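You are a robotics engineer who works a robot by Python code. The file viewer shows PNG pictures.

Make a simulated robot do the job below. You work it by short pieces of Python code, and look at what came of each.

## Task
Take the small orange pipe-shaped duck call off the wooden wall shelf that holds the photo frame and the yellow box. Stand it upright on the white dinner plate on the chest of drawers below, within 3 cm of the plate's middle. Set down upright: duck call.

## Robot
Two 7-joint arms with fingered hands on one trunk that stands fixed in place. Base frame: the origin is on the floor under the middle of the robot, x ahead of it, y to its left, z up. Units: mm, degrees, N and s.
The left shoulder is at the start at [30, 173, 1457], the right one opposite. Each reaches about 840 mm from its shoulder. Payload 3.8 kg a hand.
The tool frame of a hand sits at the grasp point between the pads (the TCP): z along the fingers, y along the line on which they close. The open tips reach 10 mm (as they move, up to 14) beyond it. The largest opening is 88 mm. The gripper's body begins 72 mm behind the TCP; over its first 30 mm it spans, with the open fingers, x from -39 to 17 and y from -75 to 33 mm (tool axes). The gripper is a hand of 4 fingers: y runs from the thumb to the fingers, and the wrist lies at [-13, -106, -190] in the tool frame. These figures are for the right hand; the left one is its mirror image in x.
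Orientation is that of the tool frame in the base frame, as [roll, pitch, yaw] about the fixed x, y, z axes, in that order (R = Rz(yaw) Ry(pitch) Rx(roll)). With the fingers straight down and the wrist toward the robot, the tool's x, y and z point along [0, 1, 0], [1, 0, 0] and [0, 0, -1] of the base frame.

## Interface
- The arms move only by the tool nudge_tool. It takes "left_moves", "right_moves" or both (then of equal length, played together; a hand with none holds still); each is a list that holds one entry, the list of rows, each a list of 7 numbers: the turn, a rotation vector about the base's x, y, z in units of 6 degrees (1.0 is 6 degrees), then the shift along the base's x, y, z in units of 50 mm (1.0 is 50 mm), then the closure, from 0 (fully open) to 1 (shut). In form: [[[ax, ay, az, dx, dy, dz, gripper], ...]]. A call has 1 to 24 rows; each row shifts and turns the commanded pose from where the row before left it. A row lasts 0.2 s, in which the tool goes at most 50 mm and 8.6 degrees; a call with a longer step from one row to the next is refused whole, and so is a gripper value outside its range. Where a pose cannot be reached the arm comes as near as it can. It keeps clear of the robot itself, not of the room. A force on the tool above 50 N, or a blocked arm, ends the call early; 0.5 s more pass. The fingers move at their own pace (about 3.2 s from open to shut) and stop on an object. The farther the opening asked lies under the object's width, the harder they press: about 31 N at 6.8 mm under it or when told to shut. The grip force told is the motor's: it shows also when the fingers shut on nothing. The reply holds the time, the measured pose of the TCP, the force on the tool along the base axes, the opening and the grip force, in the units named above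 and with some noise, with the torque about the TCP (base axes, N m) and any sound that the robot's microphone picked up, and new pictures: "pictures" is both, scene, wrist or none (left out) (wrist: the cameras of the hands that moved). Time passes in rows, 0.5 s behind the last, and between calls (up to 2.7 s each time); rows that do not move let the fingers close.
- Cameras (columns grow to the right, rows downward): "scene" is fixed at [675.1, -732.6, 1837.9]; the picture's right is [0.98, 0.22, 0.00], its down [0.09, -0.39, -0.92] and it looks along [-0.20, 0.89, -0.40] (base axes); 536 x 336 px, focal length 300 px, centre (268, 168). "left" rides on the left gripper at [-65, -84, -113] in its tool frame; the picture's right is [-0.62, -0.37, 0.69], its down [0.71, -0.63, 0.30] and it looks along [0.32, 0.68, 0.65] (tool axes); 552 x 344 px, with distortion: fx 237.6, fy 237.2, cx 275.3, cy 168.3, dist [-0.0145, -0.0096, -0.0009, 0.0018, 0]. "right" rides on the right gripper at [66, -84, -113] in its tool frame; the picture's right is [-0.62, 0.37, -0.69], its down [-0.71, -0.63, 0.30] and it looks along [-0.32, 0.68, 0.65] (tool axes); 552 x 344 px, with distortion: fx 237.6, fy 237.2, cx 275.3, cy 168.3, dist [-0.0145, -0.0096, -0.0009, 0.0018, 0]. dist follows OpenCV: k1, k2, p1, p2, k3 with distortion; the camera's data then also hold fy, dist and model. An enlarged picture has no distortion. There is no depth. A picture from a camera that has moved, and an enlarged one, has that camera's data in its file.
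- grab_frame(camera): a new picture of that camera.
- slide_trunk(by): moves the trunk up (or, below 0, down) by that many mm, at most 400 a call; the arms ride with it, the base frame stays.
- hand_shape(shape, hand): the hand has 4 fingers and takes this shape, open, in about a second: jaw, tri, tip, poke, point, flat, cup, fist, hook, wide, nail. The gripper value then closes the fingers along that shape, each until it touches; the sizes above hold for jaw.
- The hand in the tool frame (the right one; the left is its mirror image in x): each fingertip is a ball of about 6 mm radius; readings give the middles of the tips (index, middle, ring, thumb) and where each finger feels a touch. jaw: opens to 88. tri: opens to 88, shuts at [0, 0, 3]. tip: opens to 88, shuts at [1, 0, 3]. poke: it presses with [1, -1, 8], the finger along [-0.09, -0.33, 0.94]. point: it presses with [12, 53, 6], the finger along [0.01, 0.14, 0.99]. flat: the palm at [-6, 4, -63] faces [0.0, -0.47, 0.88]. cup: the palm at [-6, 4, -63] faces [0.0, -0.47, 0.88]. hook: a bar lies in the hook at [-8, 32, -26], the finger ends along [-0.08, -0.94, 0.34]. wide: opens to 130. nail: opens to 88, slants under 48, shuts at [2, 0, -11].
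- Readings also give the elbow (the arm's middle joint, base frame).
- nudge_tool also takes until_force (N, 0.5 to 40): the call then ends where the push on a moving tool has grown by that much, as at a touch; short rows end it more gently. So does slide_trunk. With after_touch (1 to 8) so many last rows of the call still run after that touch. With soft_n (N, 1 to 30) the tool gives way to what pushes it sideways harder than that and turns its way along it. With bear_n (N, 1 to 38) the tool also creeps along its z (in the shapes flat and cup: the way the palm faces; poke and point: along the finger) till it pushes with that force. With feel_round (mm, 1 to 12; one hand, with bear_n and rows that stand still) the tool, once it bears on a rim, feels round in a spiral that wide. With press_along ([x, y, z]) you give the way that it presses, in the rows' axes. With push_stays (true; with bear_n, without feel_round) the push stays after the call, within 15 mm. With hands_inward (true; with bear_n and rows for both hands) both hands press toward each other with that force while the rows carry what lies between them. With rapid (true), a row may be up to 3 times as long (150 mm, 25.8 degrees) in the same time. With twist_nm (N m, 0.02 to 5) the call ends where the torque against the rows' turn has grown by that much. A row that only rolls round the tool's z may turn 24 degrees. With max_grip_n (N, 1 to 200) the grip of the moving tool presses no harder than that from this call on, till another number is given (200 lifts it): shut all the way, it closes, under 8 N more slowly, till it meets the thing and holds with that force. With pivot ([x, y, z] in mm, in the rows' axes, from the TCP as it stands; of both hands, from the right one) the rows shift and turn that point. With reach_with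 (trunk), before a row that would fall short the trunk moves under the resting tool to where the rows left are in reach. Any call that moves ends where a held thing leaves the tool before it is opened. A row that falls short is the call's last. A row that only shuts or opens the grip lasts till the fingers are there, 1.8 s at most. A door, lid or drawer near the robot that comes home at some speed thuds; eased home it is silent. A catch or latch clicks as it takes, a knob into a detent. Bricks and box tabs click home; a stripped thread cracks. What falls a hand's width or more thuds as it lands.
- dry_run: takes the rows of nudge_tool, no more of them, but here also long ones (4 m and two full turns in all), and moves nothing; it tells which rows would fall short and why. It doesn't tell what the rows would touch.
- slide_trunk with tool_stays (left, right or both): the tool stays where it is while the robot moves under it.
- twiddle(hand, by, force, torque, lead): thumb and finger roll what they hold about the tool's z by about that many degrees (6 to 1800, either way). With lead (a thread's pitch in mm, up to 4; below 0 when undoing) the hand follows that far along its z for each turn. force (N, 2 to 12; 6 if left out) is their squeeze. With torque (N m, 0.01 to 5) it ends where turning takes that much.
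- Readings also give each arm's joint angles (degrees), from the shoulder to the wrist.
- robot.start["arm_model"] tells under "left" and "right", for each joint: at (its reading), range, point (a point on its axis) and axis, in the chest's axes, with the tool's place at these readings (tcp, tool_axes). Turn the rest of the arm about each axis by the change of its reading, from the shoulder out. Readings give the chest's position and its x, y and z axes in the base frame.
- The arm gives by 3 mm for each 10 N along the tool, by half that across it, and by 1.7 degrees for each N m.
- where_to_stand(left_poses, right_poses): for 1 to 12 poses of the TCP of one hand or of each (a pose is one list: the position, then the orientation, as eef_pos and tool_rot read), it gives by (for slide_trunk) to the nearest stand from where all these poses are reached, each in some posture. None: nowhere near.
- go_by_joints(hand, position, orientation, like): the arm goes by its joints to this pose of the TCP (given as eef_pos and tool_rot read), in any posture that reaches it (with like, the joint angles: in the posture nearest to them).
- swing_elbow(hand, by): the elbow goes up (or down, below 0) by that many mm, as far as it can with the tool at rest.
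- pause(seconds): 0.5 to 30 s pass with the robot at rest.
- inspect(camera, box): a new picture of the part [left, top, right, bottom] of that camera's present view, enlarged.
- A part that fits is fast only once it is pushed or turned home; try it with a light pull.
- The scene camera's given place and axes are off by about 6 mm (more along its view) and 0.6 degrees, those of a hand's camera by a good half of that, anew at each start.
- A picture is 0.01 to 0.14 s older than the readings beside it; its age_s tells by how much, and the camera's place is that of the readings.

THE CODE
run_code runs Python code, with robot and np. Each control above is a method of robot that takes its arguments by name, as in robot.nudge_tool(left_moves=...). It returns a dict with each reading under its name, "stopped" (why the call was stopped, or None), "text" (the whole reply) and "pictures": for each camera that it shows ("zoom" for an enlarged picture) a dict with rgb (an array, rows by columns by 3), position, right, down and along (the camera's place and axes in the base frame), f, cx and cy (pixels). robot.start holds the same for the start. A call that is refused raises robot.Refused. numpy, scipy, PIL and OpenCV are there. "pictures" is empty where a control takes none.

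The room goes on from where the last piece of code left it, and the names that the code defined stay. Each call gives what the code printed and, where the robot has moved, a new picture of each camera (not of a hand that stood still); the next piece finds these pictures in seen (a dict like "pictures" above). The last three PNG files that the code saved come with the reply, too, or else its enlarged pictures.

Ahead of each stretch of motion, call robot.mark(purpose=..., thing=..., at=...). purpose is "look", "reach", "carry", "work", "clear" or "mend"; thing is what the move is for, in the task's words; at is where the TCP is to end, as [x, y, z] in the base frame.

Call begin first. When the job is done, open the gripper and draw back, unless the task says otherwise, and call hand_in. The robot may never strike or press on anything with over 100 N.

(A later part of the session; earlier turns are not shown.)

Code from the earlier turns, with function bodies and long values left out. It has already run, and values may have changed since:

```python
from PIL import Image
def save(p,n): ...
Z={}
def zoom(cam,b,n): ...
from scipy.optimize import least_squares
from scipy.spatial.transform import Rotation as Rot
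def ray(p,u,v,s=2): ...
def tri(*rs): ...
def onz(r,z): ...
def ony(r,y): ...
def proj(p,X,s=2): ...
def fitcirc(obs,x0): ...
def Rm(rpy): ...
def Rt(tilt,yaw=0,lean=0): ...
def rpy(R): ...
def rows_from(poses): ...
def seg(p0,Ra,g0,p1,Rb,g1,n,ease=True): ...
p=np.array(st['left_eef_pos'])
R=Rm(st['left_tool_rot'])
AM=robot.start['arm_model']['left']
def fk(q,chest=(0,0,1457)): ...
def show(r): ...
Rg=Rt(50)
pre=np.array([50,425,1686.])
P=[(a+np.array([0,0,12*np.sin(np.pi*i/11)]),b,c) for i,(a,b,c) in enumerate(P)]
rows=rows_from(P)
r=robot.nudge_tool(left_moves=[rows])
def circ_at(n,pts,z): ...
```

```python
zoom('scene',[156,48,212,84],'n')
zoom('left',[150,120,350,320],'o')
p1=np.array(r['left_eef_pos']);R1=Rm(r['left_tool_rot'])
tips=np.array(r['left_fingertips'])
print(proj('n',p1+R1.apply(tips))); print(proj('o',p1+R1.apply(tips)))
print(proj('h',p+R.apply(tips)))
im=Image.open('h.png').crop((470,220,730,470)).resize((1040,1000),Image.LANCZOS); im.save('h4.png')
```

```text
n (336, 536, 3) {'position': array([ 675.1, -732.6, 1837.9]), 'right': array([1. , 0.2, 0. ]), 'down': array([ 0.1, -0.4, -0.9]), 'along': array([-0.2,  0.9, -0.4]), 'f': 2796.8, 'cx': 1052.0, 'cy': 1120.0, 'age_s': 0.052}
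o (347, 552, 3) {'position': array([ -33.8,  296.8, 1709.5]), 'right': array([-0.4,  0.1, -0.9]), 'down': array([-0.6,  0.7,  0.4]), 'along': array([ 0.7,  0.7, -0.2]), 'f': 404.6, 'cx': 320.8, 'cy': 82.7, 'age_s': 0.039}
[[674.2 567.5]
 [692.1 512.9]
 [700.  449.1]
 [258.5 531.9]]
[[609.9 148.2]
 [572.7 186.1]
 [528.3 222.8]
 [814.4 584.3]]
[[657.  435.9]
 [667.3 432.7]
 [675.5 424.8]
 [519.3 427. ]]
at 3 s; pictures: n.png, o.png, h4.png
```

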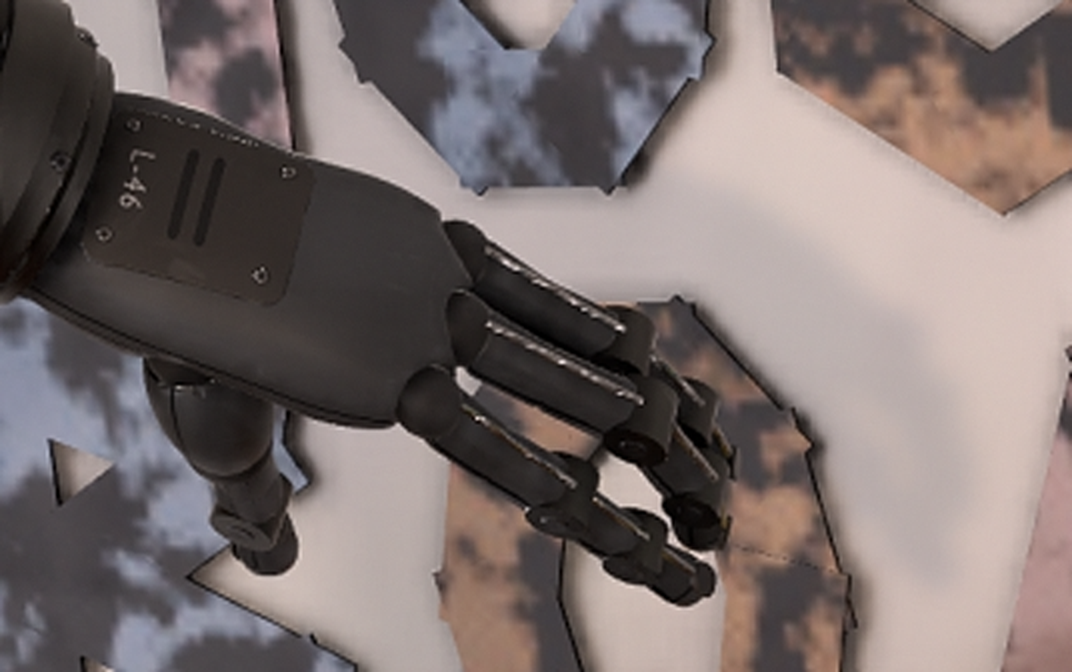

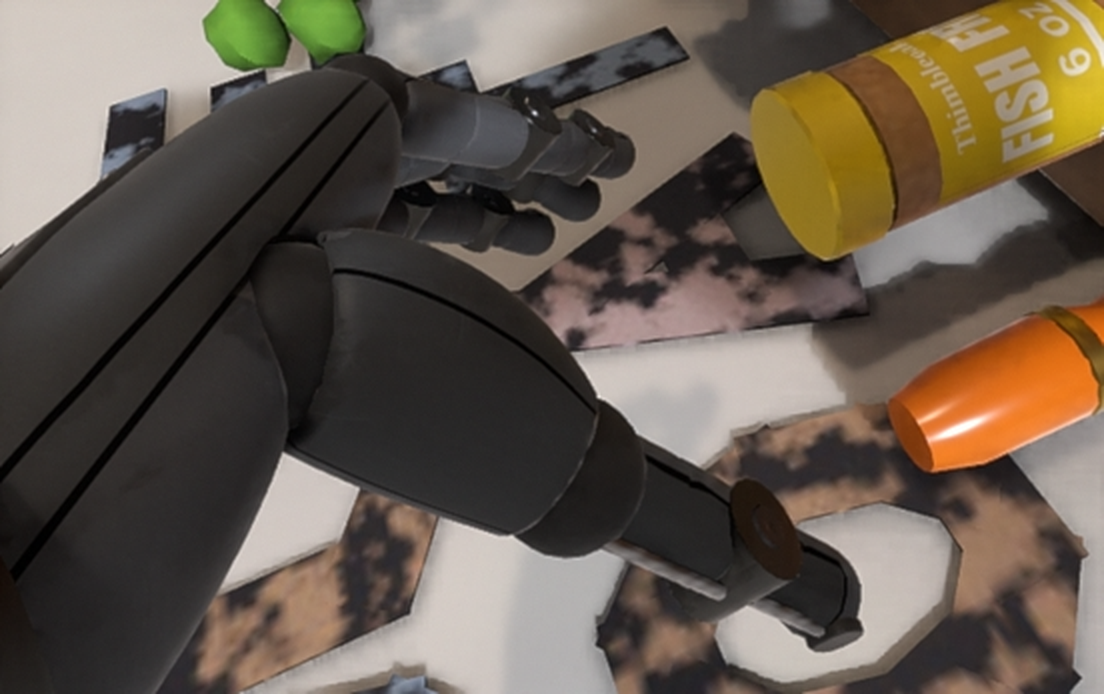

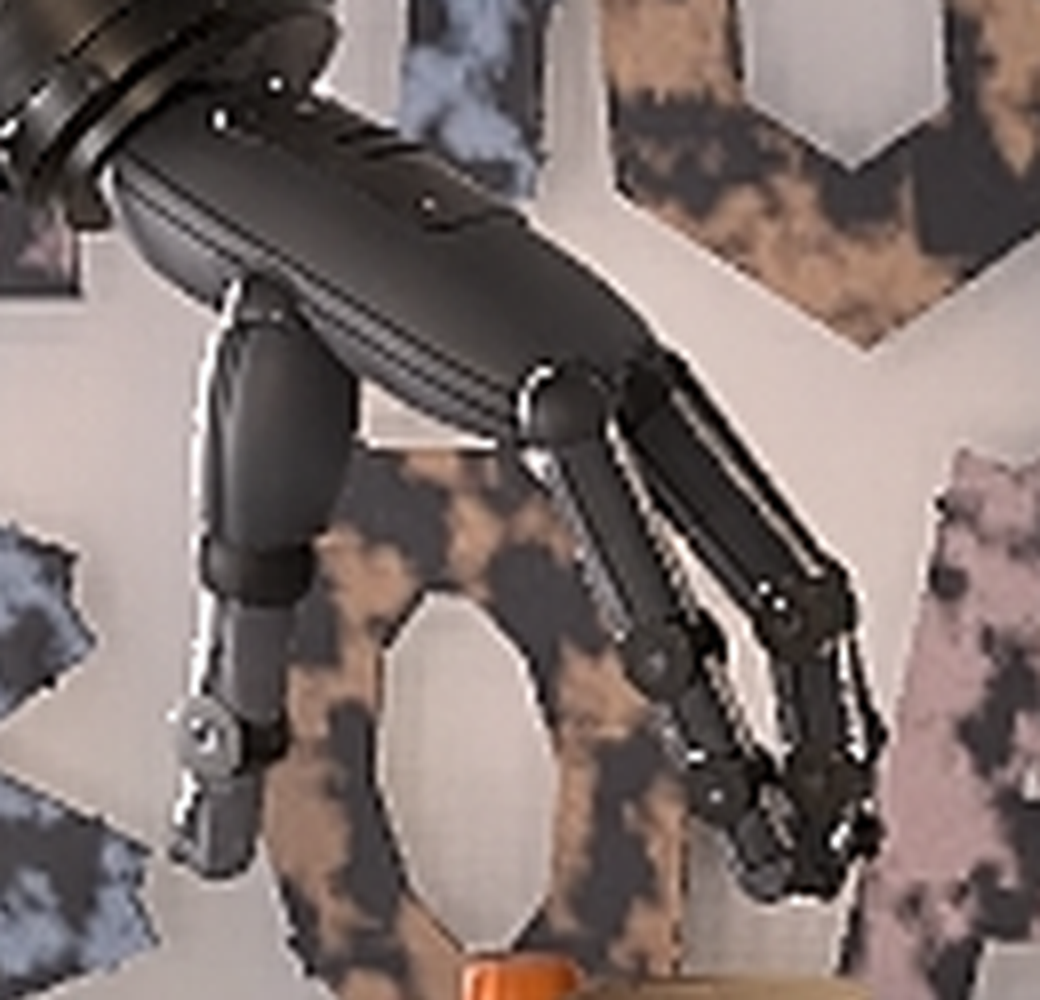

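```python
obs={'sun':[('z1',872,194),('e',320,343)],'fTR':[('z1',1042,68),('e',219,211)],'fTL':[('z1',676,48),('e',146,459)],
'bFR':[('b',596,386),('e',543,374)],'bFL':[('z1',96,280),('e',574,609)],'bb':[('z1',400,536),('e',752,497)],
'tBR':[('a',664,482),('c',681,496)],'lid':[('a',887,262),('c',302,442)],
'top':[('g',367,90),('k',196,488)],'band':[('g',374,313),('k',518,338)],
'Tbl':[('z0',598,284),('o',690,58),('c',120,542)],'Tbr':[('z0',652,288),('o',668,27),('c',111,437)],
'Arr':[('g',1028,188),('o',737,133)],'All':[('g',728,215),('o',870,316)]}
obs.pop('Arr');obs.pop('All')
known=[(p1+R1.apply(tips[0]),[('n',690,580),('o',610,153)]),(p1+R1.apply(tips[1]),[('o',573,195)]),(p1+R1.apply(tips[2]),[('o',528,231)]),(p1+R1.apply(tips[3]),[('n',271,548)]),
(p+R.apply(tips[3]),[('h',470+220/4,220+845/4)]),(p+R.apply(tips[0]),[('h',470+765/4,220+868/4)])]
isS=lambda n: Z[n]['position'][1]<-700
def cam(n,x):
    c=dict(Z[n]); e=x[:6] if isS(n) else x[6:12]
    M=np.array([c['right'],c['down'],c['along']]).T
    c['position']=np.array(c['position'])+M@e[:3]; M2=M@Rot.from_rotvec(np.radians(e[3:])).as_matrix()
    c['right'],c['down'],c['along']=M2.T; return c
keys=list(obs)
x0=np.r_[np.zeros(12),np.concatenate([tri(*[ray(*a) for a in obs[k]])[0] for k in keys])]
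def res(x,lab=False):
    o=list(x[:12]/np.array([4,4,8,.45,.45,.45,2.2,2.2,3,.25,.25,.25]));L=[]
    for X,ob,sg in [(x[12+3*i:15+3*i],obs[k],0.7) for i,k in enumerate(keys)]+[(a,b,1.2) for a,b in known]:
        for n,u,v in ob:
            c=cam(n,x); d=np.linalg.norm(X-c['position']); e=(proj(c,X)-[u,v])/2/c['f']*((X-c['position'])@c['along']); o+=list(e/(sg+ (0 if isS(n) else d/1200))); L.append((n,e))
    return L if lab else np.array(o)
s=least_squares(res,x0,loss='soft_l1'); xc=s.x
print(np.round(xc[:12],2).tolist())
for i,k in enumerate(keys): print(k,xc[12+3*i:15+3*i])
print(res(xc,True))
for n in 'kldf': Z[n+'c']=cam(n,xc)
for zz in (1514,1516,1518,1520):
    print(zz,'corner',onz(ray('kc',872,331),zz),'call base',circ_at('kc',[(765,115),(805,123),(845,153),(872,185),(887,225),(884,258)],zz),'can base',circ_at('lc',[(805,79),(850,94),(895,130),(930,180),(947,235),(945,292),(930,335)],zz))
for zz in (1625,1627,1629,1631): print(zz,'can top',circ_at('lc',[(158,308),(139,350),(160,470),(215,575),(280,631),(305,580),(290,480),(235,365),(195,322)],zz))
print('well',fitcirc([('fc',[(308,315),(480,236),(673,340),(510,423),(600,265),(370,385)]),('dc',[(620,250),(709,340),(462,430),(545,528),(650,470),(520,297)])],[600,200,1100,70]))
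print('rim',fitcirc([('fc',[(181,285),(460,141),(812,325),(540,470),(300,418),(700,200),(270,177),(740,428)]),('dc',[(640,134),(797,300),(362,440),(520,627),(700,541),(440,238),(760,193),(410,585)])],[600,200,1100,130]))
# finger joints in the tool frame
def tray(n,u,v,pp,RR):
    o,d=ray(cam(n,xc),u,v); return RR.inv().apply(o-pp),RR.inv().apply(d)
for nm,a,b in [('iMCP',(562,402),(432,400)),('iPIP',(668,655),(563,492)),('iDIP',(728,790),(637,547)),('mMCP',(650,388),(478,322)),('mPIP',(808,605),(642,420)),('mDIP',(830,770),(697,497)),('tMCP',(258,565),(238,460)),('tIP',(230,733),(252,512))]:
    print(nm,tri(tray('h',470+a[0]/4,220+a[1]/4,p,R),tray('n',*b,p1,R1)))
```

```text
[-1.19, -0.9, 0.05, -0.04, -0.19, 0.36, 0.06, -2.45, -3.79, -0.31, 0.0, 0.11]
sun [ 872.7  437.4 1662.4]
fTR [ 932.4  419.5 1721.6]
fTL [ 782.   495.2 1720.5]
bFR [ 672.9  331.6 1625.5]
bFL [ 519.8  353.1 1625.7]
bb [ 670.2  333.3 1515.1]
tBR [ 198.4  387.7 1544.5]
lid [ 249.6  453.4 1599.6]
top [  46.5  521.4 1625.6]
band [  44.4  517.1 1571.1]
Tbl [ 270.5  549.4 1597.5]
Tbr [ 301.5  550.4 1596.4]
[('z1', array([ 0. , -0.2])), ('e', array([0.9, 0.3])), ('z1', array([-0.,  0.])), ('e', array([-0., -0.])), ('z1', array([-0. ,  0.1])), ('e', array([-0.3, -0.1])), ('b', array([-0. ,  0.1])), ('e', array([-0.4, -0.1])), ('z1', array([-0.,  0.])), ('e', array([-0.1, -0. ])), ('z1', array([ 0.1, -0.2])), ('e', array([0.9, 0.3])), ('a', array([ 0.2, -0.2])), ('c', array([0.5, 0.1])), ('a', array([-0.1,  0.2])), ('c', array([-0.6, -0.2])), ('g', array([-0. ,  0.1])), ('k', array([-0.2,  0.1])), ('g', array([ 0.2, -0.4])), ('k', array([ 0.9, -0.2])), ('z0', array([-0.1,  0.5])), ('o', array([-0.7,  0.1])), ('c', array([-0.5,  0. ])), ('z0', array([-0.1,  0.3])), ('o', array([-0.5,  0.3])), ('c', array([-0.1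, -0.1])), ('n', array([-0.3, -0.5])), ('o', array([0.1, 0.4])), ('o', array([ 0.2, -0.8])), ('o', array([ 0.6, -0.8])), ('n', array([ 0.5, -0.7])), ('h', array([-0.8, -0.5])), ('h', array([0.1, 0.9]))]
1514 corner [  29.   535.1 1514. ] call base [ 47.3 522.6  14. ] can base [112.1 472.5  26.2]
1516 corner [  28.3  532.6 1516. ] call base [ 46.5 520.2  13.8] can base [110.6 470.7  25.9]
1518 corner [  27.7  530.2 1518. ] call base [ 45.7 517.8  13.7] can base [109.1 468.8  25.6]
1520 corner [  27.   527.7 1520. ] call base [ 44.8 515.5  13.6] can base [107.6 467.   25.4]
1625 can top [116.2 477.7  27.5]
1627 can top [112.6 473.3  26.8]
1629 can top [109.  468.9  26.2]
1631 can top [105.4 464.5  25.5]
well (array([ 628. ,  286.2, 1211.6,   76.6]), np.float64(3.5614861776949454))
rim (array([ 628.6,  286.9, 1229.1,  135.1]), np.float64(3.9854807566966883))
iMCP (array([-10.3,  24.7, -69. ]), [0.4, 0.4])
iPIP (array([ -6.1,  35.8, -31. ]), [0.3, 0.3])
iDIP (array([ -5.7,  43.5, -10.3]), [0.5, 0.5])
mMCP (array([  7.8,  31.2, -69.9]), [0.4, 0.4])
mPIP (array([  7.3,  54.2, -37.6]), [0.6, 0.6])
mDIP (array([  5.6,  56.1, -12.3]), [0.8, 0.8])
tMCP (array([ -8.5, -32.5, -43.9]), [0.3, 0.3])
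tIP (array([ -3.6, -44.3, -17.2]), [0.7, 0.7])
at 3 s; pictures: none, as the robot has not moved
```

```python
for n in ['g','n','o','h','z0']: Z[n+'c']=cam(n,xc)
print('A corner',tri(ray('gc',1028,188),ray('lc',106,386)))
print('O spike',tri(ray('gc',510,76),ray('kc',85,423)),tri(ray('gc',510,76),ray('kc',146,423)))
def finger(mcp,Ls,tip):
    mcp=np.array(mcp,float);tip=np.array(tip,float); c=complex(tip[2]-mcp[2],tip[1]-mcp[1])
    th=np.radians(np.arange(0,100,.5)); e=Ls[0]+Ls[1]*np.exp(-1j*th)+Ls[2]*np.exp(-1.7j*th); i=np.argmin(abs(abs(e)-abs(c))); u=c/e[i]
    a=Ls[0]*u;b=a+Ls[1]*np.exp(-1j*th[i])*u
    return [mcp,np.array([mcp[0]+.5*(tip[0]-mcp[0]),mcp[1]+a.imag,mcp[2]+a.real]),np.array([mcp[0]+.8*(tip[0]-mcp[0]),mcp[1]+b.imag,mcp[2]+b.real]),tip]
def hand(op):
    h=op/2+6; S={}
    ch={'i':(finger([-10,24.7,-69],[39,22,16],[-4.5,h,3]),[9,8.5,7.5,6]),'m':(finger([9,31,-70],[40,25,17],[9,h,3]),[9,8.5,7.5,6]),
        'r':(finger([29,25,-71],[39,23,16],[23,h,0]),[9,8.5,7.5,6]),
        't':([np.array([-10,-30,-85.]),np.array([-8.5,-32,-44.]),np.array([-3.6,-(h+32)/2-4,-17]),np.array([0,-h,2.])],[12,11,9,6.5])}
    for k,(J,rr) in ch.items():
        S[k]=np.array([[*(J[i]+(J[i+1]-J[i])*t),rr[i]+(rr[i+1]-rr[i])*t] for i in range(3) for t in np.linspace(0,1,6)])
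    return S
CALL=np.array([47,521.5]);CAN=np.array([111.5,472]);WALL=547
def clear(pos,RR,op):
    o={}
    for k,S in hand(op).items():
        Q=pos+RR.apply(S[:,:3]); dh=np.hypot(*(Q[:,:2]-CAN).T)-27.5; dz=Q[:,2]-1628
        dc=np.where((dh>0)&(dz>0),np.hypot(dh,dz),np.maximum(dh,dz))-S[:,3]
        o[k]=(round(float(dc.min())),round(float((WALL-Q[:,1]-S[:,3]).min())))
    return o
for tilt in (20,25,30,35,40,50):
  for yaw in (-10,0,10):
    for lean in (0,6):
        RR=Rt(tilt,yaw,lean); pos=np.array([*CALL,1604])-RR.apply([1.5,0,3])
        print(tilt,yaw,lean,clear(pos,RR,46))
```

```text
A corner (array([ 210.4,  549. , 1601.8]), [0.1, 0.1])
O spike (array([  73.3,  547.7, 1625.6]), [0.2, 0.2]) (array([  70.5,  550.3, 1620.5]), [4.8, 4.8])
20 -10 0 {'i': (3, 30), 'm': (9, 18), 'r': (26, 6), 't': (68, 16)}
20 -10 6 {'i': (-1, 30), 'm': (5, 18), 'r': (22, 6), 't': (65, 16)}
20 0 0 {'i': (4, 25), 'm': (15, 12), 'r': (32, 0), 't': (63, 21)}
20 0 6 {'i': (1, 25), 'm': (12, 12), 'r': (30, 0), 't': (60, 21)}
20 10 0 {'i': (8, 20), 'm': (22, 8), 'r': (39, -4), 't': (57, 26)}
20 10 6 {'i': (6, 20), 'm': (20, 8), 'r': (37, -5), 't': (54, 26)}
25 -10 0 {'i': (1, 30), 'm': (7, 18), 'r': (24, 7), 't': (67, 16)}
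25 -10 6 {'i': (-3, 30), 'm': (3, 18), 'r': (20, 7), 't': (64, 16)}
25 0 0 {'i': (2, 25), 'm': (12, 13), 'r': (30, 1), 't': (62, 21)}
25 0 6 {'i': (-1, 25), 'm': (9, 13), 'r': (27, 1), 't': (58, 21)}
25 10 0 {'i': (5, 20), 'm': (19, 8), 'r': (36, -3), 't': (55, 26)}
25 10 6 {'i': (3, 20), 'm': (17, 8), 'r': (34, -4), 't': (52, 26)}
30 -10 0 {'i': (-1, 30), 'm': (5, 18), 'r': (21, 8), 't': (67, 16)}
30 -10 6 {'i': (-4, 30), 'm': (0, 18), 'r': (17, 8), 't': (63, 16)}
30 0 0 {'i': (-1, 25), 'm': (10, 13), 'r': (27, 2), 't': (61, 21)}
30 0 6 {'i': (-3, 25), 'm': (6, 13), 'r': (23, 2), 't': (57, 21)}
30 10 0 {'i': (2, 20), 'm': (16, 8), 'r': (33, -2), 't': (54, 26)}
30 10 6 {'i': (-1, 20), 'm': (13, 8), 'r': (30, -3), 't': (50, 26)}
35 -10 0 {'i': (-2, 29), 'm': (3, 18), 'r': (19, 9), 't': (66, 16)}
35 -10 6 {'i': (-4, 29), 'm': (-2, 19), 'r': (15, 9), 't': (63, 16)}
35 0 0 {'i': (-3, 24), 'm': (7, 13), 'r': (24, 4), 't': (60, 21)}
35 0 6 {'i': (-5, 24), 'm': (3, 13), 'r': (20, 4), 't': (56, 21)}
35 10 0 {'i': (0, 19), 'm': (12, 8), 'r': (30, -1), 't': (52, 26)}
35 10 6 {'i': (-4, 19), 'm': (9, 8), 'r': (27, -1), 't': (49, 26)}
40 -10 0 {'i': (-2, 29), 'm': (1, 19), 'r': (17, 10), 't': (66, 16)}
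40 -10 6 {'i': (-4, 29), 'm': (-4, 19), 'r': (12, 10), 't': (63, 16)}
40 0 0 {'i': (-4, 24), 'm': (4, 14), 'r': (22, 5), 't': (59, 21)}
40 0 6 {'i': (-7, 24), 'm': (0, 14), 'r': (17, 5), 't': (55, 21)}
40 10 0 {'i': (-4, 19), 'm': (9, 9), 'r': (27, 0), 't': (51, 26)}
40 10 6 {'i': (-6, 19), 'm': (6, 9), 'r': (23, 0), 't': (47, 26)}
50 -10 0 {'i': (-3, 28), 'm': (-3, 20), 'r': (13, 13), 't': (66, 16)}
50 -10 6 {'i': (-4, 28), 'm': (-8, 20), 'r': (8, 13), 't': (63, 16)}
50 0 0 {'i': (-6, 23), 'm': (-2, 15), 'r': (16, 8), 't': (57, 21)}
50 0 6 {'i': (-8, 23), 'm': (-6, 15), 'r': (11, 8), 't': (54, 21)}
50 10 0 {'i': (-8, 18), 'm': (3, 10), 'r': (20, 3), 't': (48, 26)}
50 10 6 {'i': (-12, 18), 'm': (-2, 10), 'r': (16, 3), 't': (45, 26)}
at 3 s; pictures: none, as the robot has not moved
```

```python
robot.mark(purpose='reach',thing='orange duck call',at=[47,519,1606])
r=robot.hand_shape(shape='tri',hand='left'); show(r)
zoom('scene',[156,48,212,84],'n2')
zoom('left',[150,120,350,320],'o2')
```

```text
time: 3.6
left_eef_pos: [50.1, 424.0, 1688.3]
left_tool_rot: [180.0, -49.8, 89.7]
left_wrist_force: [0.1, 0.5, 0.6]
left_moment: [-0.02, 0.05, 0.02]
left_grip_width: 86.5
left_gripper_force: 0.1
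left_shape: tri
left_fingertips: [[-7.0, 49.0, 2.2], [8.0, 49.8, 3.4], [20.9, -7.1, -41.6], [-0.1, -50.5, 0.9]]
left_joint angles: [4.2, -67.6, 1.9, 115.7, -47.0, 73.5, -41.6]
left_elbow: [-255.4, 205.2, 1611.1]
trunk travel left (down, up): [-464.0, 126.0]
chest position: [-0.1, 0.0, 1456.9]
n2 (336, 536, 3) {'position': array([ 675.1, -732.6, 1837.9]), 'right': array([1. , 0.2, 0. ]), 'down': array([ 0.1, -0.4, -0.9]), 'along': array([-0.2,  0.9, -0.4]), 'f': 2796.8, 'cx': 1052.0, 'cy': 1120.0, 'age_s': 0.023}
o2 (347, 552, 3) {'position': array([ -33. ,  297. , 1710.9]), 'right': array([-0.4,  0.1, -0.9]), 'down': array([-0.6,  0.7,  0.3]), 'along': array([ 0.7,  0.7, -0.2]), 'f': 404.6, 'cx': 320.8, 'cy': 82.7, 'age_s': 0.043}
at 4 s; pictures: scene, n2.png, o2.png
```

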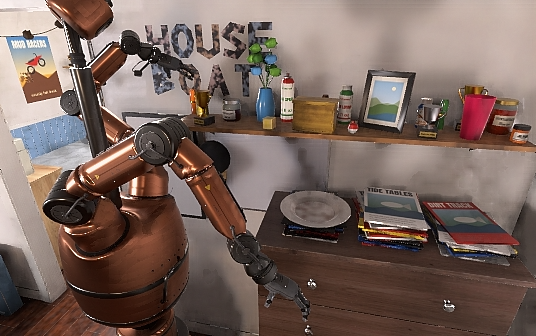

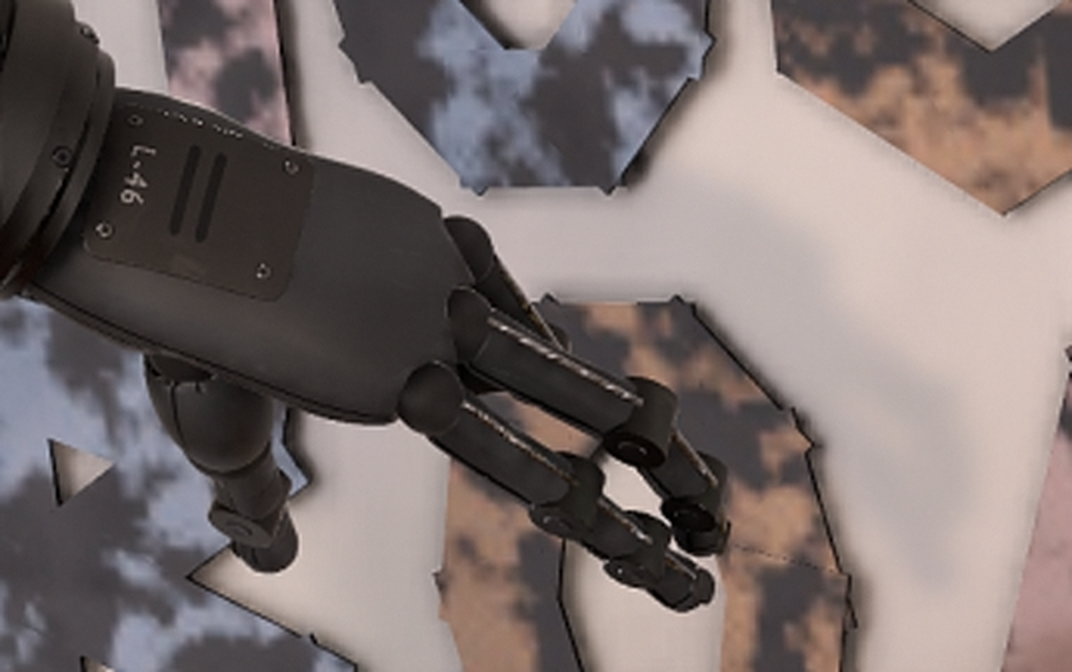

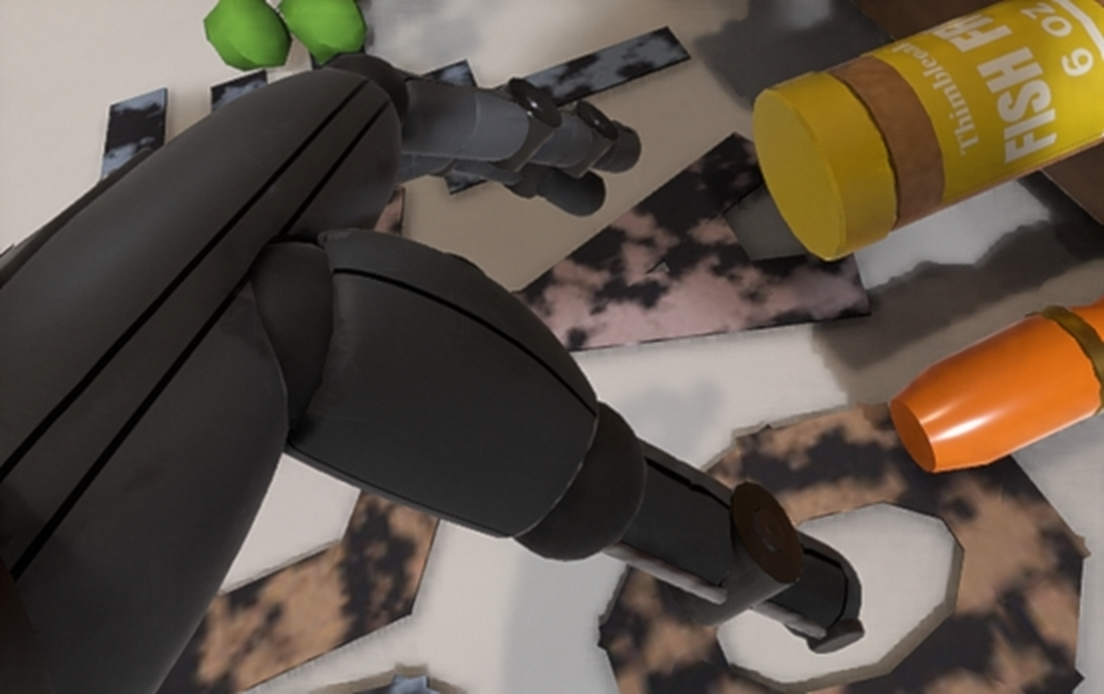

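```python
def hand(op):
    h=op/2+6; S={}
    ch={'i':(finger([-10,24.7,-69],[39,22,16],[-7,h,3]),[9,8.5,7.5,6]),'m':(finger([9,31,-70],[40,25,17],[8,h,3]),[9,8.5,7.5,6]),
        'r':([np.array(a,float) for a in ([30,25,-71],[27,22,-32],[23,0,-29],[21,-7,-42])],[9,8.5,7.5,6]),
        't':([np.array([-10,-30,-85.]),np.array([-8.5,-32,-44.]),np.array([-3.6,-(h+32)/2-4,-17]),np.array([0,-h,2.])],[12,11,9,6.5])}
    for k,(J,rr) in ch.items():
        S[k]=np.array([[*(J[i]+(J[i+1]-J[i])*t),rr[i]+(rr[i+1]-rr[i])*t] for i in range(3) for t in np.linspace(0,1,6)])
    S['w']=np.array([[13,-106,-190,60],[13,-65,-135,42]],float)
    return S
for tilt in (20,25,30,35):
  for yaw in (0,6,12):
    for lean in (0,-5):
        RR=Rt(tilt,yaw,lean); pos=np.array([*CALL,1604])-RR.apply([0.3,0,3])
        print(tilt,yaw,lean,clear(pos,RR,46))
p2=np.array(r['left_eef_pos']);R2=Rm(r['left_tool_rot'])
Rg=Rt(24,5,-3); g=np.array([*CALL,1604])-Rg.apply([0.3,0,3])
print(g,robot.dry_run(left_moves=[rows_from(seg(p2,R2,0,g+[0,-8,45],Rg,.5,8)+seg(g+[0,-8,45],Rg,.5,g,Rg,.5,4)[1:])])['text'])
```

```text
20 0 0 {'i': (4, 26), 'm': (16, 12), 'r': (43, 4), 't': (63, 20), 'w': (109, 19)}
20 0 -5 {'i': (7, 26), 'm': (18, 12), 'r': (46, 4), 't': (66, 20), 'w': (112, 19)}
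20 6 0 {'i': (6, 23), 'm': (20, 9), 'r': (45, 2), 't': (60, 23), 'w': (105, 25)}
20 6 -5 {'i': (9, 23), 'm': (22, 9), 'r': (48, 2), 't': (62, 23), 'w': (109, 27)}
20 12 0 {'i': (9, 20), 'm': (24, 6), 'r': (48, 0), 't': (56, 26), 'w': (102, 32)}
20 12 -5 {'i': (11, 20), 'm': (26, 6), 'r': (50, 0), 't': (59, 26), 'w': (105, 34)}
25 0 0 {'i': (2, 26), 'm': (13, 13), 'r': (40, 8), 't': (62, 20), 'w': (105, 30)}
25 0 -5 {'i': (5, 26), 'm': (16, 13), 'r': (43, 8), 't': (65, 20), 'w': (109, 30)}
25 6 0 {'i': (3, 23), 'm': (17, 10), 'r': (43, 5), 't': (58, 23), 'w': (102, 37)}
25 6 -5 {'i': (6, 23), 'm': (19, 10), 'r': (45, 6), 't': (61, 23), 'w': (105, 38)}
25 12 0 {'i': (6, 20), 'm': (21, 7), 'r': (45, 3), 't': (55, 26), 'w': (98, 43)}
25 12 -5 {'i': (8, 20), 'm': (23, 7), 'r': (47, 4), 't': (57, 26), 'w': (101, 45)}
30 0 0 {'i': (-1, 26), 'm': (10, 13), 'r': (38, 11), 't': (61, 20), 'w': (102, 42)}
30 0 -5 {'i': (2, 26), 'm': (13, 13), 'r': (41, 11), 't': (63, 20), 'w': (106, 42)}
30 6 0 {'i': (1, 23), 'm': (14, 10), 'r': (40, 9), 't': (57, 23), 'w': (98, 48)}
30 6 -5 {'i': (3, 23), 'm': (17, 10), 'r': (43, 10), 't': (59, 23), 'w': (102, 49)}
30 12 0 {'i': (3, 20), 'm': (18, 7), 'r': (42, 7), 't': (53, 26), 'w': (94, 54)}
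30 12 -5 {'i': (5, 20), 'm': (20, 7), 'r': (44, 8), 't': (55, 26), 'w': (97, 56)}
35 0 0 {'i': (-3, 25), 'm': (7, 13), 'r': (35, 15), 't': (60, 20), 'w': (99, 52)}
35 0 -5 {'i': (0, 25), 'm': (11, 13), 'r': (39, 15), 't': (62, 20), 'w': (103, 52)}
35 6 0 {'i': (-2, 22), 'm': (11, 10), 'r': (37, 13), 't': (55, 23), 'w': (95, 59)}
35 6 -5 {'i': (0, 22), 'm': (14, 10), 'r': (40, 13), 't': (58, 23), 'w': (98, 60)}
35 12 0 {'i': (0, 19), 'm': (15, 7), 'r': (39, 11), 't': (51, 26), 'w': (90, 64)}
35 12 -5 {'i': (2, 19), 'm': (17, 7), 'r': (41, 11), 't': (53, 26), 'w': (93, 66)}
[  47.   520.  1606.6] every row is in reach
left fingertips at the last pose, as now bent (base frame): [[97.0, 520.0, 1602.0], [96.0, 533.0, 1607.0], [38.0, 522.0, 1651.0], [-2.0, 516.0, 1601.0]]
at 4 s; pictures: scene
```

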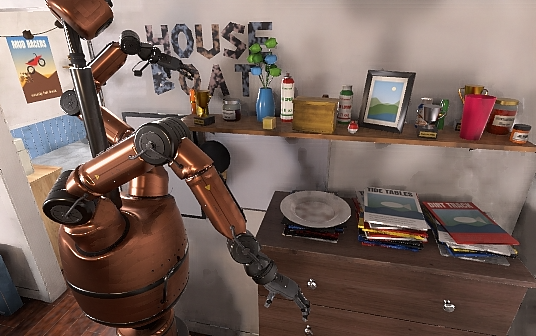

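```python
Rg=Rt(25,7,-3); g=np.array([*CALL,1604])-Rg.apply([0.3,0,3]); hov=g+[-1,-5,38]
P=seg(p2,R2,0.08,hov,Rg,0.477,9)
P=[(a+np.array([0,0,10*np.sin(np.pi*i/9)]),b,min(0.477,0.07*i)) for i,(a,b,c) in enumerate(P)]
for a,b,c in P: print(a,clear(a,b,min(88,88*(1-c)+15)))
robot.mark(purpose='reach',thing='orange duck call',at=[float(a) for a in hov])
r=robot.nudge_tool(left_moves=[rows_from(P)]); show(r)
zoom('left',[200,130,380,270],'q')
zoom('scene',[166,62,226,104],'s')
```

```text
[  50.1  424.  1688.3] {'i': (52, 119), 'm': (60, 110), 'r': (101, 122), 't': (104, 115), 'w': (185, 175)}
[  49.8  430.6 1688.5] {'i': (50, 113), 'm': (59, 103), 'r': (99, 114), 't': (102, 109), 'w': (182, 166)}
[  49.4  439.8 1687.1] {'i': (47, 103), 'm': (57, 93), 'r': (96, 102), 't': (99, 100), 'w': (177, 153)}
[  48.9  450.9 1684. ] {'i': (44, 92), 'm': (54, 81), 'r': (92, 89), 't': (94, 90), 'w': (171, 138)}
[  48.4  463.2 1679.3] {'i': (40, 79), 'm': (49, 68), 'r': (87, 74), 't': (88, 78), 'w': (164, 120)}
[  47.8  475.8 1673.3] {'i': (34, 66), 'm': (43, 54), 'r': (81, 58), 't': (82, 66), 'w': (157, 102)}
[  47.3  488.  1666.2] {'i': (28, 54), 'm': (37, 41), 'r': (75, 43), 't': (78, 55), 'w': (150, 84)}
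[  46.8  499.1 1658.6] {'i': (22, 43), 'm': (34, 30), 'r': (71, 30), 't': (75, 44), 'w': (143, 67)}
[  46.3  508.3 1651.2] {'i': (20, 33), 'm': (34, 20), 'r': (68, 18), 't': (75, 35), 'w': (138, 54)}
[  46.1  515.  1644.6] {'i': (21, 27), 'm': (34, 13), 'r': (66, 10), 't': (74, 29), 'w': (133, 44)}
time: 5.9
left_eef_pos: [47.8, 515.9, 1642.4]
left_tool_rot: [177.0, -25.3, 98.3]
left_wrist_force: [0.4, 0.2, 0.1]
left_moment: [0.0, 0.02, 0.02]
left_grip_width: 44.5
left_gripper_force: 0.0
left_shape: tri
left_fingertips: [[-7.1, 28.9, 3.1], [7.0, 29.1, 3.0], [20.7, -6.1, -46.0], [0.7, -28.9, 1.8]]
left_joint angles: [-2.1, -58.3, -20.6, 100.8, -42.6, 76.1, -39.8]
left_elbow: [-224.8, 261.5, 1637.0]
left joints allow a turn about the tool's z of: [110.0, -90.0]
trunk travel left (down, up): [-464.0, 126.0]
chest position: [-0.0, 0.2, 1456.9]
q (347, 552, 3) {'position': array([ -24.7,  400.4, 1712.6]), 'right': array([-0.3, -0.3, -0.9]), 'down': array([-0.7,  0.7, -0. ]), 'along': array([ 0.6,  0.7, -0.4]), 'f': 583.5, 'cx': 240.0, 'cy': 94.4, 'age_s': 0.021}
s (336, 536, 3) {'position': array([ 675.1, -732.6, 1837.9]), 'right': array([1. , 0.2, 0. ]), 'down': array([ 0.1, -0.4, -0.9]), 'along': array([-0.2,  0.9, -0.4]), 'f': 2397.2, 'cx': 844.0, 'cy': 848.0, 'age_s': 0.034}
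at 6 s; pictures: scene, left, q.png, s.png
```

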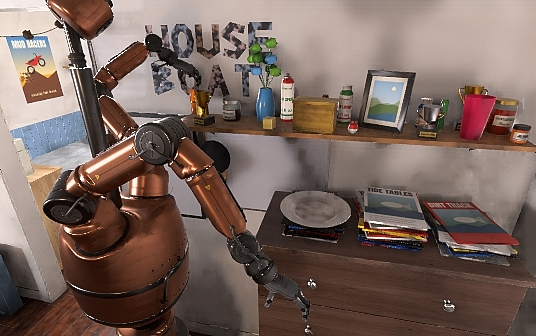

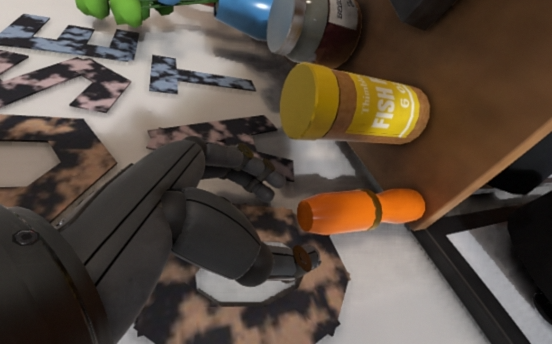

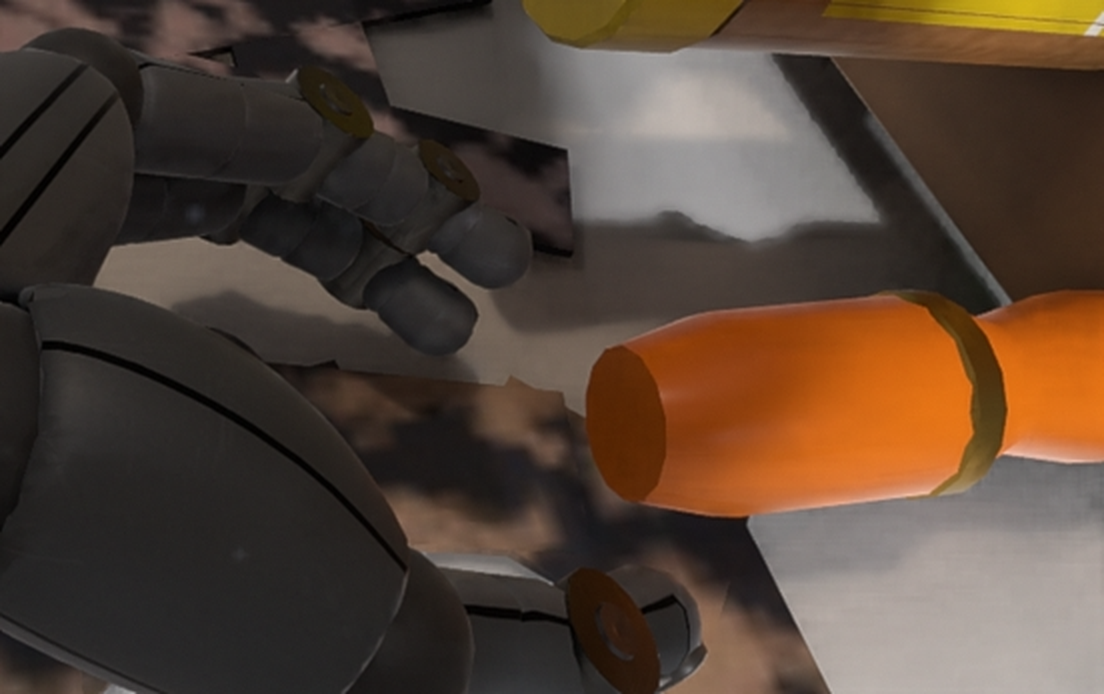

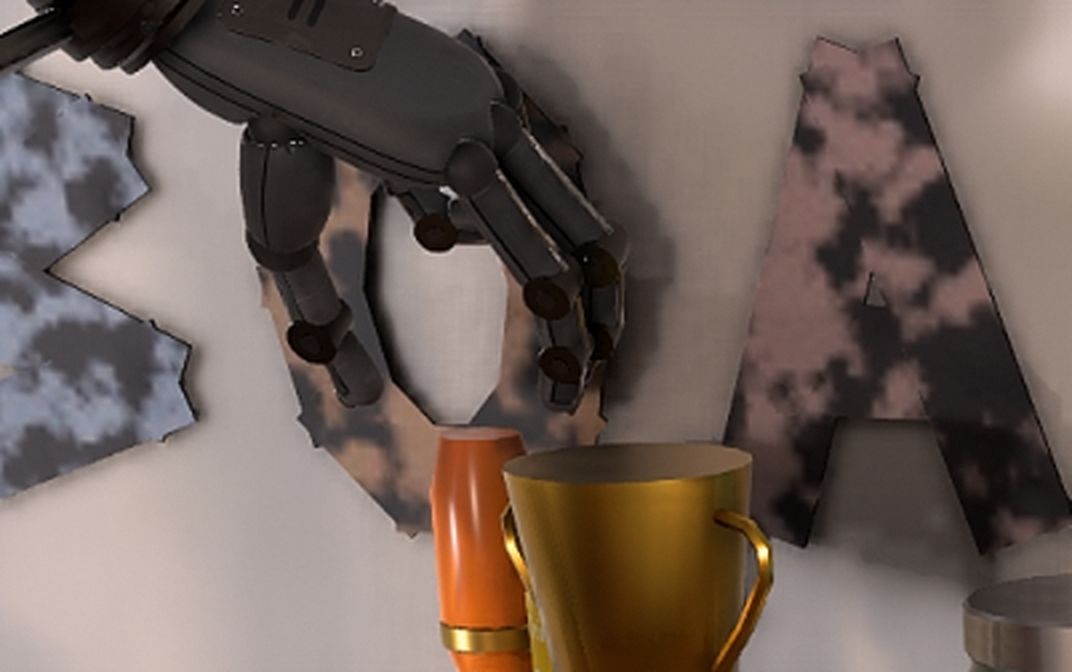

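```python
p3=np.array(r['left_eef_pos']);R3=Rm(r['left_tool_rot']);tips3=np.array(r['left_fingertips'])
for n in 'qs': Z[n+'c']=cam(n,xc)
T=p3+R3.apply(tips3); print(T); print(hov+Rg.apply(tips3)); print(proj('qc',T)); print(proj('sc',T))
print('top',tri(ray('qc',626,423),ray('sc',480,433)),tri(ray('qc',626,423),ray('kc',196,488)),tri(ray('qc',626,423),ray('sc',480,433),ray('kc',196,488)))
print('index tip',tri(ray('qc',493,251),ray('sc',561,390)))
print('thumb tip',tri(ray('qc',645,622),ray('sc',362,385)))
print('iPIP cap',tri(ray('qc',336,101),ray('sc',546,298)),'iDIP cap',tri(ray('qc',449,171),ray('sc',559,364)))
print(rpy(Rg),hov)
c=Z['q'];M=np.array([c['right'],c['down'],c['along']]).T; print('cam in tool',R3.inv().apply(c['position']-p3), R1.inv().apply(Z['k']['position']-p1),R.inv().apply(Z['c']['position']-p))
```

```text
[[  77.3  514.4 1637.9]
 [  75.7  527.  1644.1]
 [  39.5  513.9 1692.5]
 [  19.   513.8 1639.7]]
[[  75.6  513.4 1640.3]
 [  74.   526.1 1646.4]
 [  37.5  513.2 1694.6]
 [  17.3  512.8 1641.7]]
[[503.8 234.7]
 [445.2 298.1]
 [160.8 501.9]
 [643.9 605. ]]
[[566.6 395.2]
 [578.4 365.3]
 [415.9 185.6]
 [369.3 383.3]]
top (array([  47.3,  520.9, 1626.2]), [0.4, 0.4]) (array([  47.3,  521.9, 1625.6]), [0.7, 0.7]) (array([  47. ,  521.2, 1625.9]), [0.8, 0.1, 0.7])
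index tip (array([  75.4,  515.8, 1639.4]), [0.5, 0.5])
thumb tip (array([  17. ,  514.1, 1639.6]), [0.6, 0.6])
iPIP cap (array([  83.8,  494.4, 1666.8]), [0.4, 0.4]) iDIP cap (array([  80.9,  504.6, 1648.2]), [0.6, 0.6])
[176.69052340643262, -24.96339010010505, 98.39800635674602] [  46.1  515.  1644.6]
cam in tool [ -63.9  -82.6 -112.3] [ -66.3  -83.3 -112.3] [ -64.7  -80.8 -113.7]
at 6 s; pictures: none, as the robot has not moved
```

```python
g=hov+[1.0,3.2,-37]
P=[(hov+np.array(d),Rg,0.477) for d in ([0,0,0],[0.3,1.5,-8],[0.6,2.7,-17],[0.9,3.2,-25],[1,3.2,-32],[1,3.2,-37])]
robot.mark(purpose='reach',thing='orange duck call',at=[float(a) for a in g])
r=robot.nudge_tool(left_moves=[rows_from(P)],until_force=5); show(r)
zoom('left',[200,100,400,270],'q2')
zoom('scene',[166,72,236,122],'s2')
```

```text
time: 7.8
left_eef_pos: [48.2, 519.1, 1606.9]
left_tool_rot: [177.1, -25.4, 98.4]
left_wrist_force: [-0.3, 0.2, -0.3]
left_moment: [0.01, -0.02, -0.01]
left_grip_width: 44.6
left_gripper_force: 0.1
left_shape: tri
left_fingertips: [[-7.1, 28.9, 3.1], [7.0, 29.1, 3.0], [20.7, -6.1, -46.0], [0.7, -28.9, 1.8]]
left_joint angles: [-1.9, -61.7, -23.6, 107.7, -44.7, 71.5, -39.2]
left_elbow: [-239.1, 259.6, 1622.5]
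left joints allow a turn about the tool's z of: [130.0, -80.0]
trunk travel left (down, up): [-464.0, 126.0]
chest position: [-0.2, -0.1, 1456.9]
q2 (347, 552, 3) {'position': array([ -24.6,  400.7, 1676.8]), 'right': array([-0.3, -0.3, -0.9]), 'down': array([-0.7,  0.7,  0. ]), 'along': array([ 0.6,  0.7, -0.4]), 'f': 480.5, 'cx': 225.8, 'cy': 138.7, 'age_s': 0.053}
s2 (336, 536, 3) {'position': array([ 675.1, -732.6, 1837.9]), 'right': array([1. , 0.2, 0. ]), 'down': array([ 0.1, -0.4, -0.9]), 'along': array([-0.2,  0.9, -0.4]), 'f': 2013.7, 'cx': 718.2, 'cy': 645.1, 'age_s': 0.033}
at 8 s; pictures: scene, left, q2.png, s2.png
```

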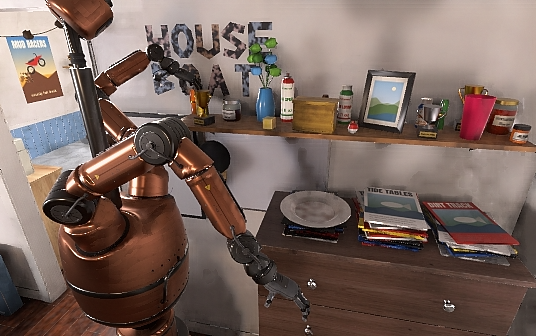

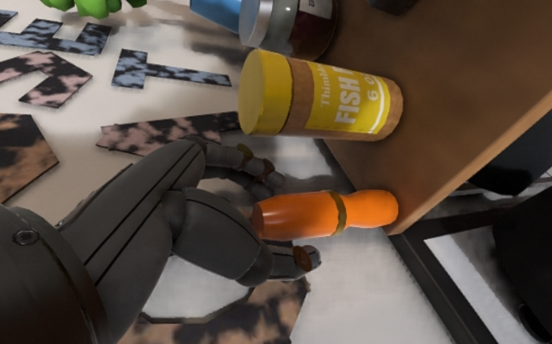

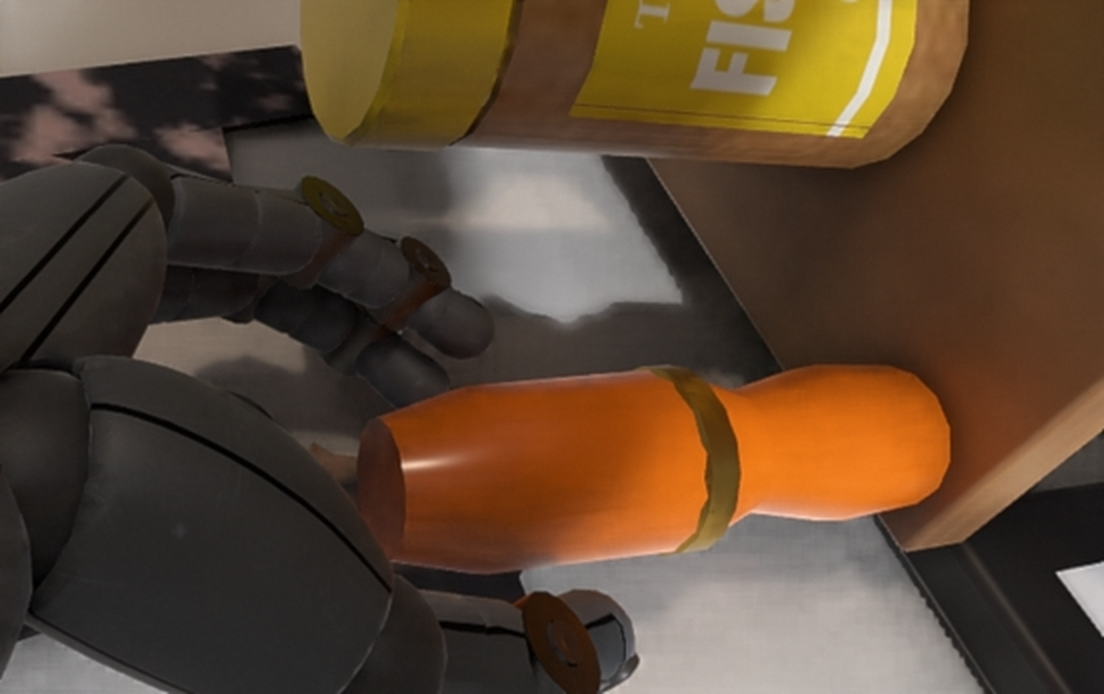

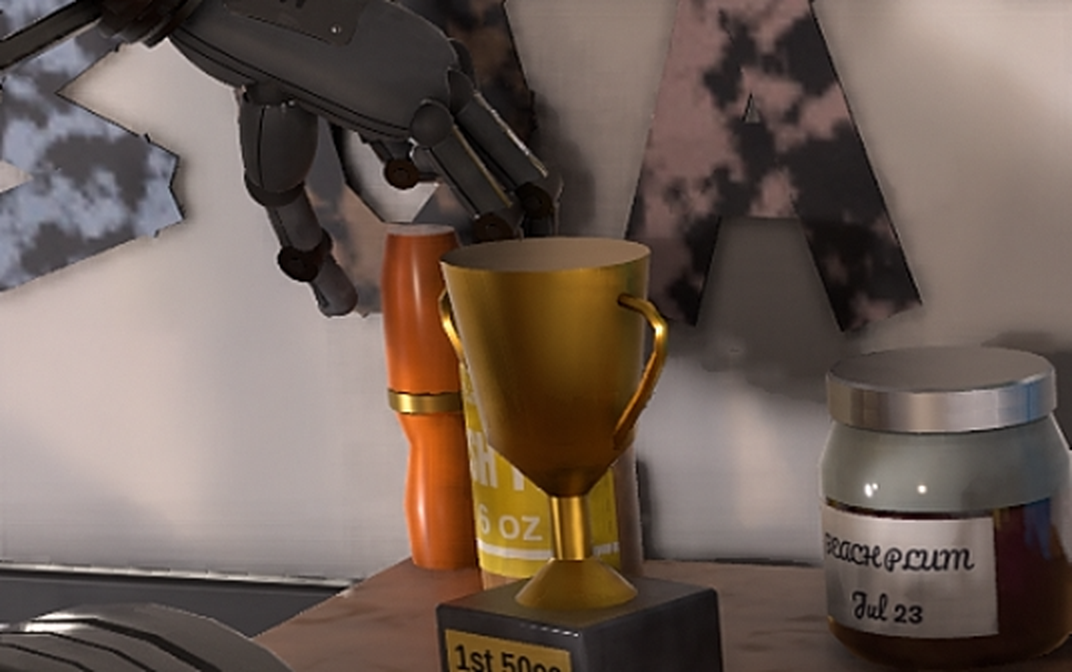

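```python
r=robot.nudge_tool(left_moves=[[[0,0,0,0,0,0,1.0]]],max_grip_n=10); show(r)
zoom('left',[200,100,400,270],'q3')
zoom('scene',[166,72,236,122],'s3')
```

```text
time: 9.5
left_eef_pos: [48.4, 519.1, 1606.7]
left_tool_rot: [177.0, -25.4, 98.3]
left_wrist_force: [0.2, 0.4, 0.1]
left_mean force: [0.01, 0.21, 0.26]
left_moment: [-0.02, 0.0, 0.0]
left_grip_width: 23.7
left_gripper_force: 9.3
left_shape: tri
left_fingertips: [[-6.9, 18.3, 3.7], [7.1, 17.8, 5.0], [21.3, -6.0, -50.1], [0.2, -19.2, 3.3]]
left_touch: [[-5.5, 14.1, 3.9], [5.5, 14.7, 2.7], -, [0.0, -14.2, 2.8]]
left_joint angles: [-1.9, -61.7, -23.6, 107.7, -44.7, 71.5, -39.2]
left_elbow: [-239.1, 259.6, 1622.5]
left joints allow a turn about the tool's z of: [130.0, -80.0]
trunk travel left (down, up): [-464.0, 126.0]
chest position: [-0.0, 0.0, 1456.9]
q3 (347, 552, 3) {'position': array([ -24.4,  400.8, 1676.6]), 'right': array([-0.3, -0.3, -0.9]), 'down': array([-0.7,  0.7,  0. ]), 'along': array([ 0.6,  0.7, -0.4]), 'f': 480.5, 'cx': 225.8, 'cy': 138.7, 'age_s': 0.028}
s3 (336, 536, 3) {'position': array([ 675.1, -732.6, 1837.9]), 'right': array([1. , 0.2, 0. ]), 'down': array([ 0.1, -0.4, -0.9]), 'along': array([-0.2,  0.9, -0.4]), 'f': 2013.7, 'cx': 718.2, 'cy': 645.1, 'age_s': 0.041}
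at 9 s; pictures: scene, left, q3.png, s3.png
```

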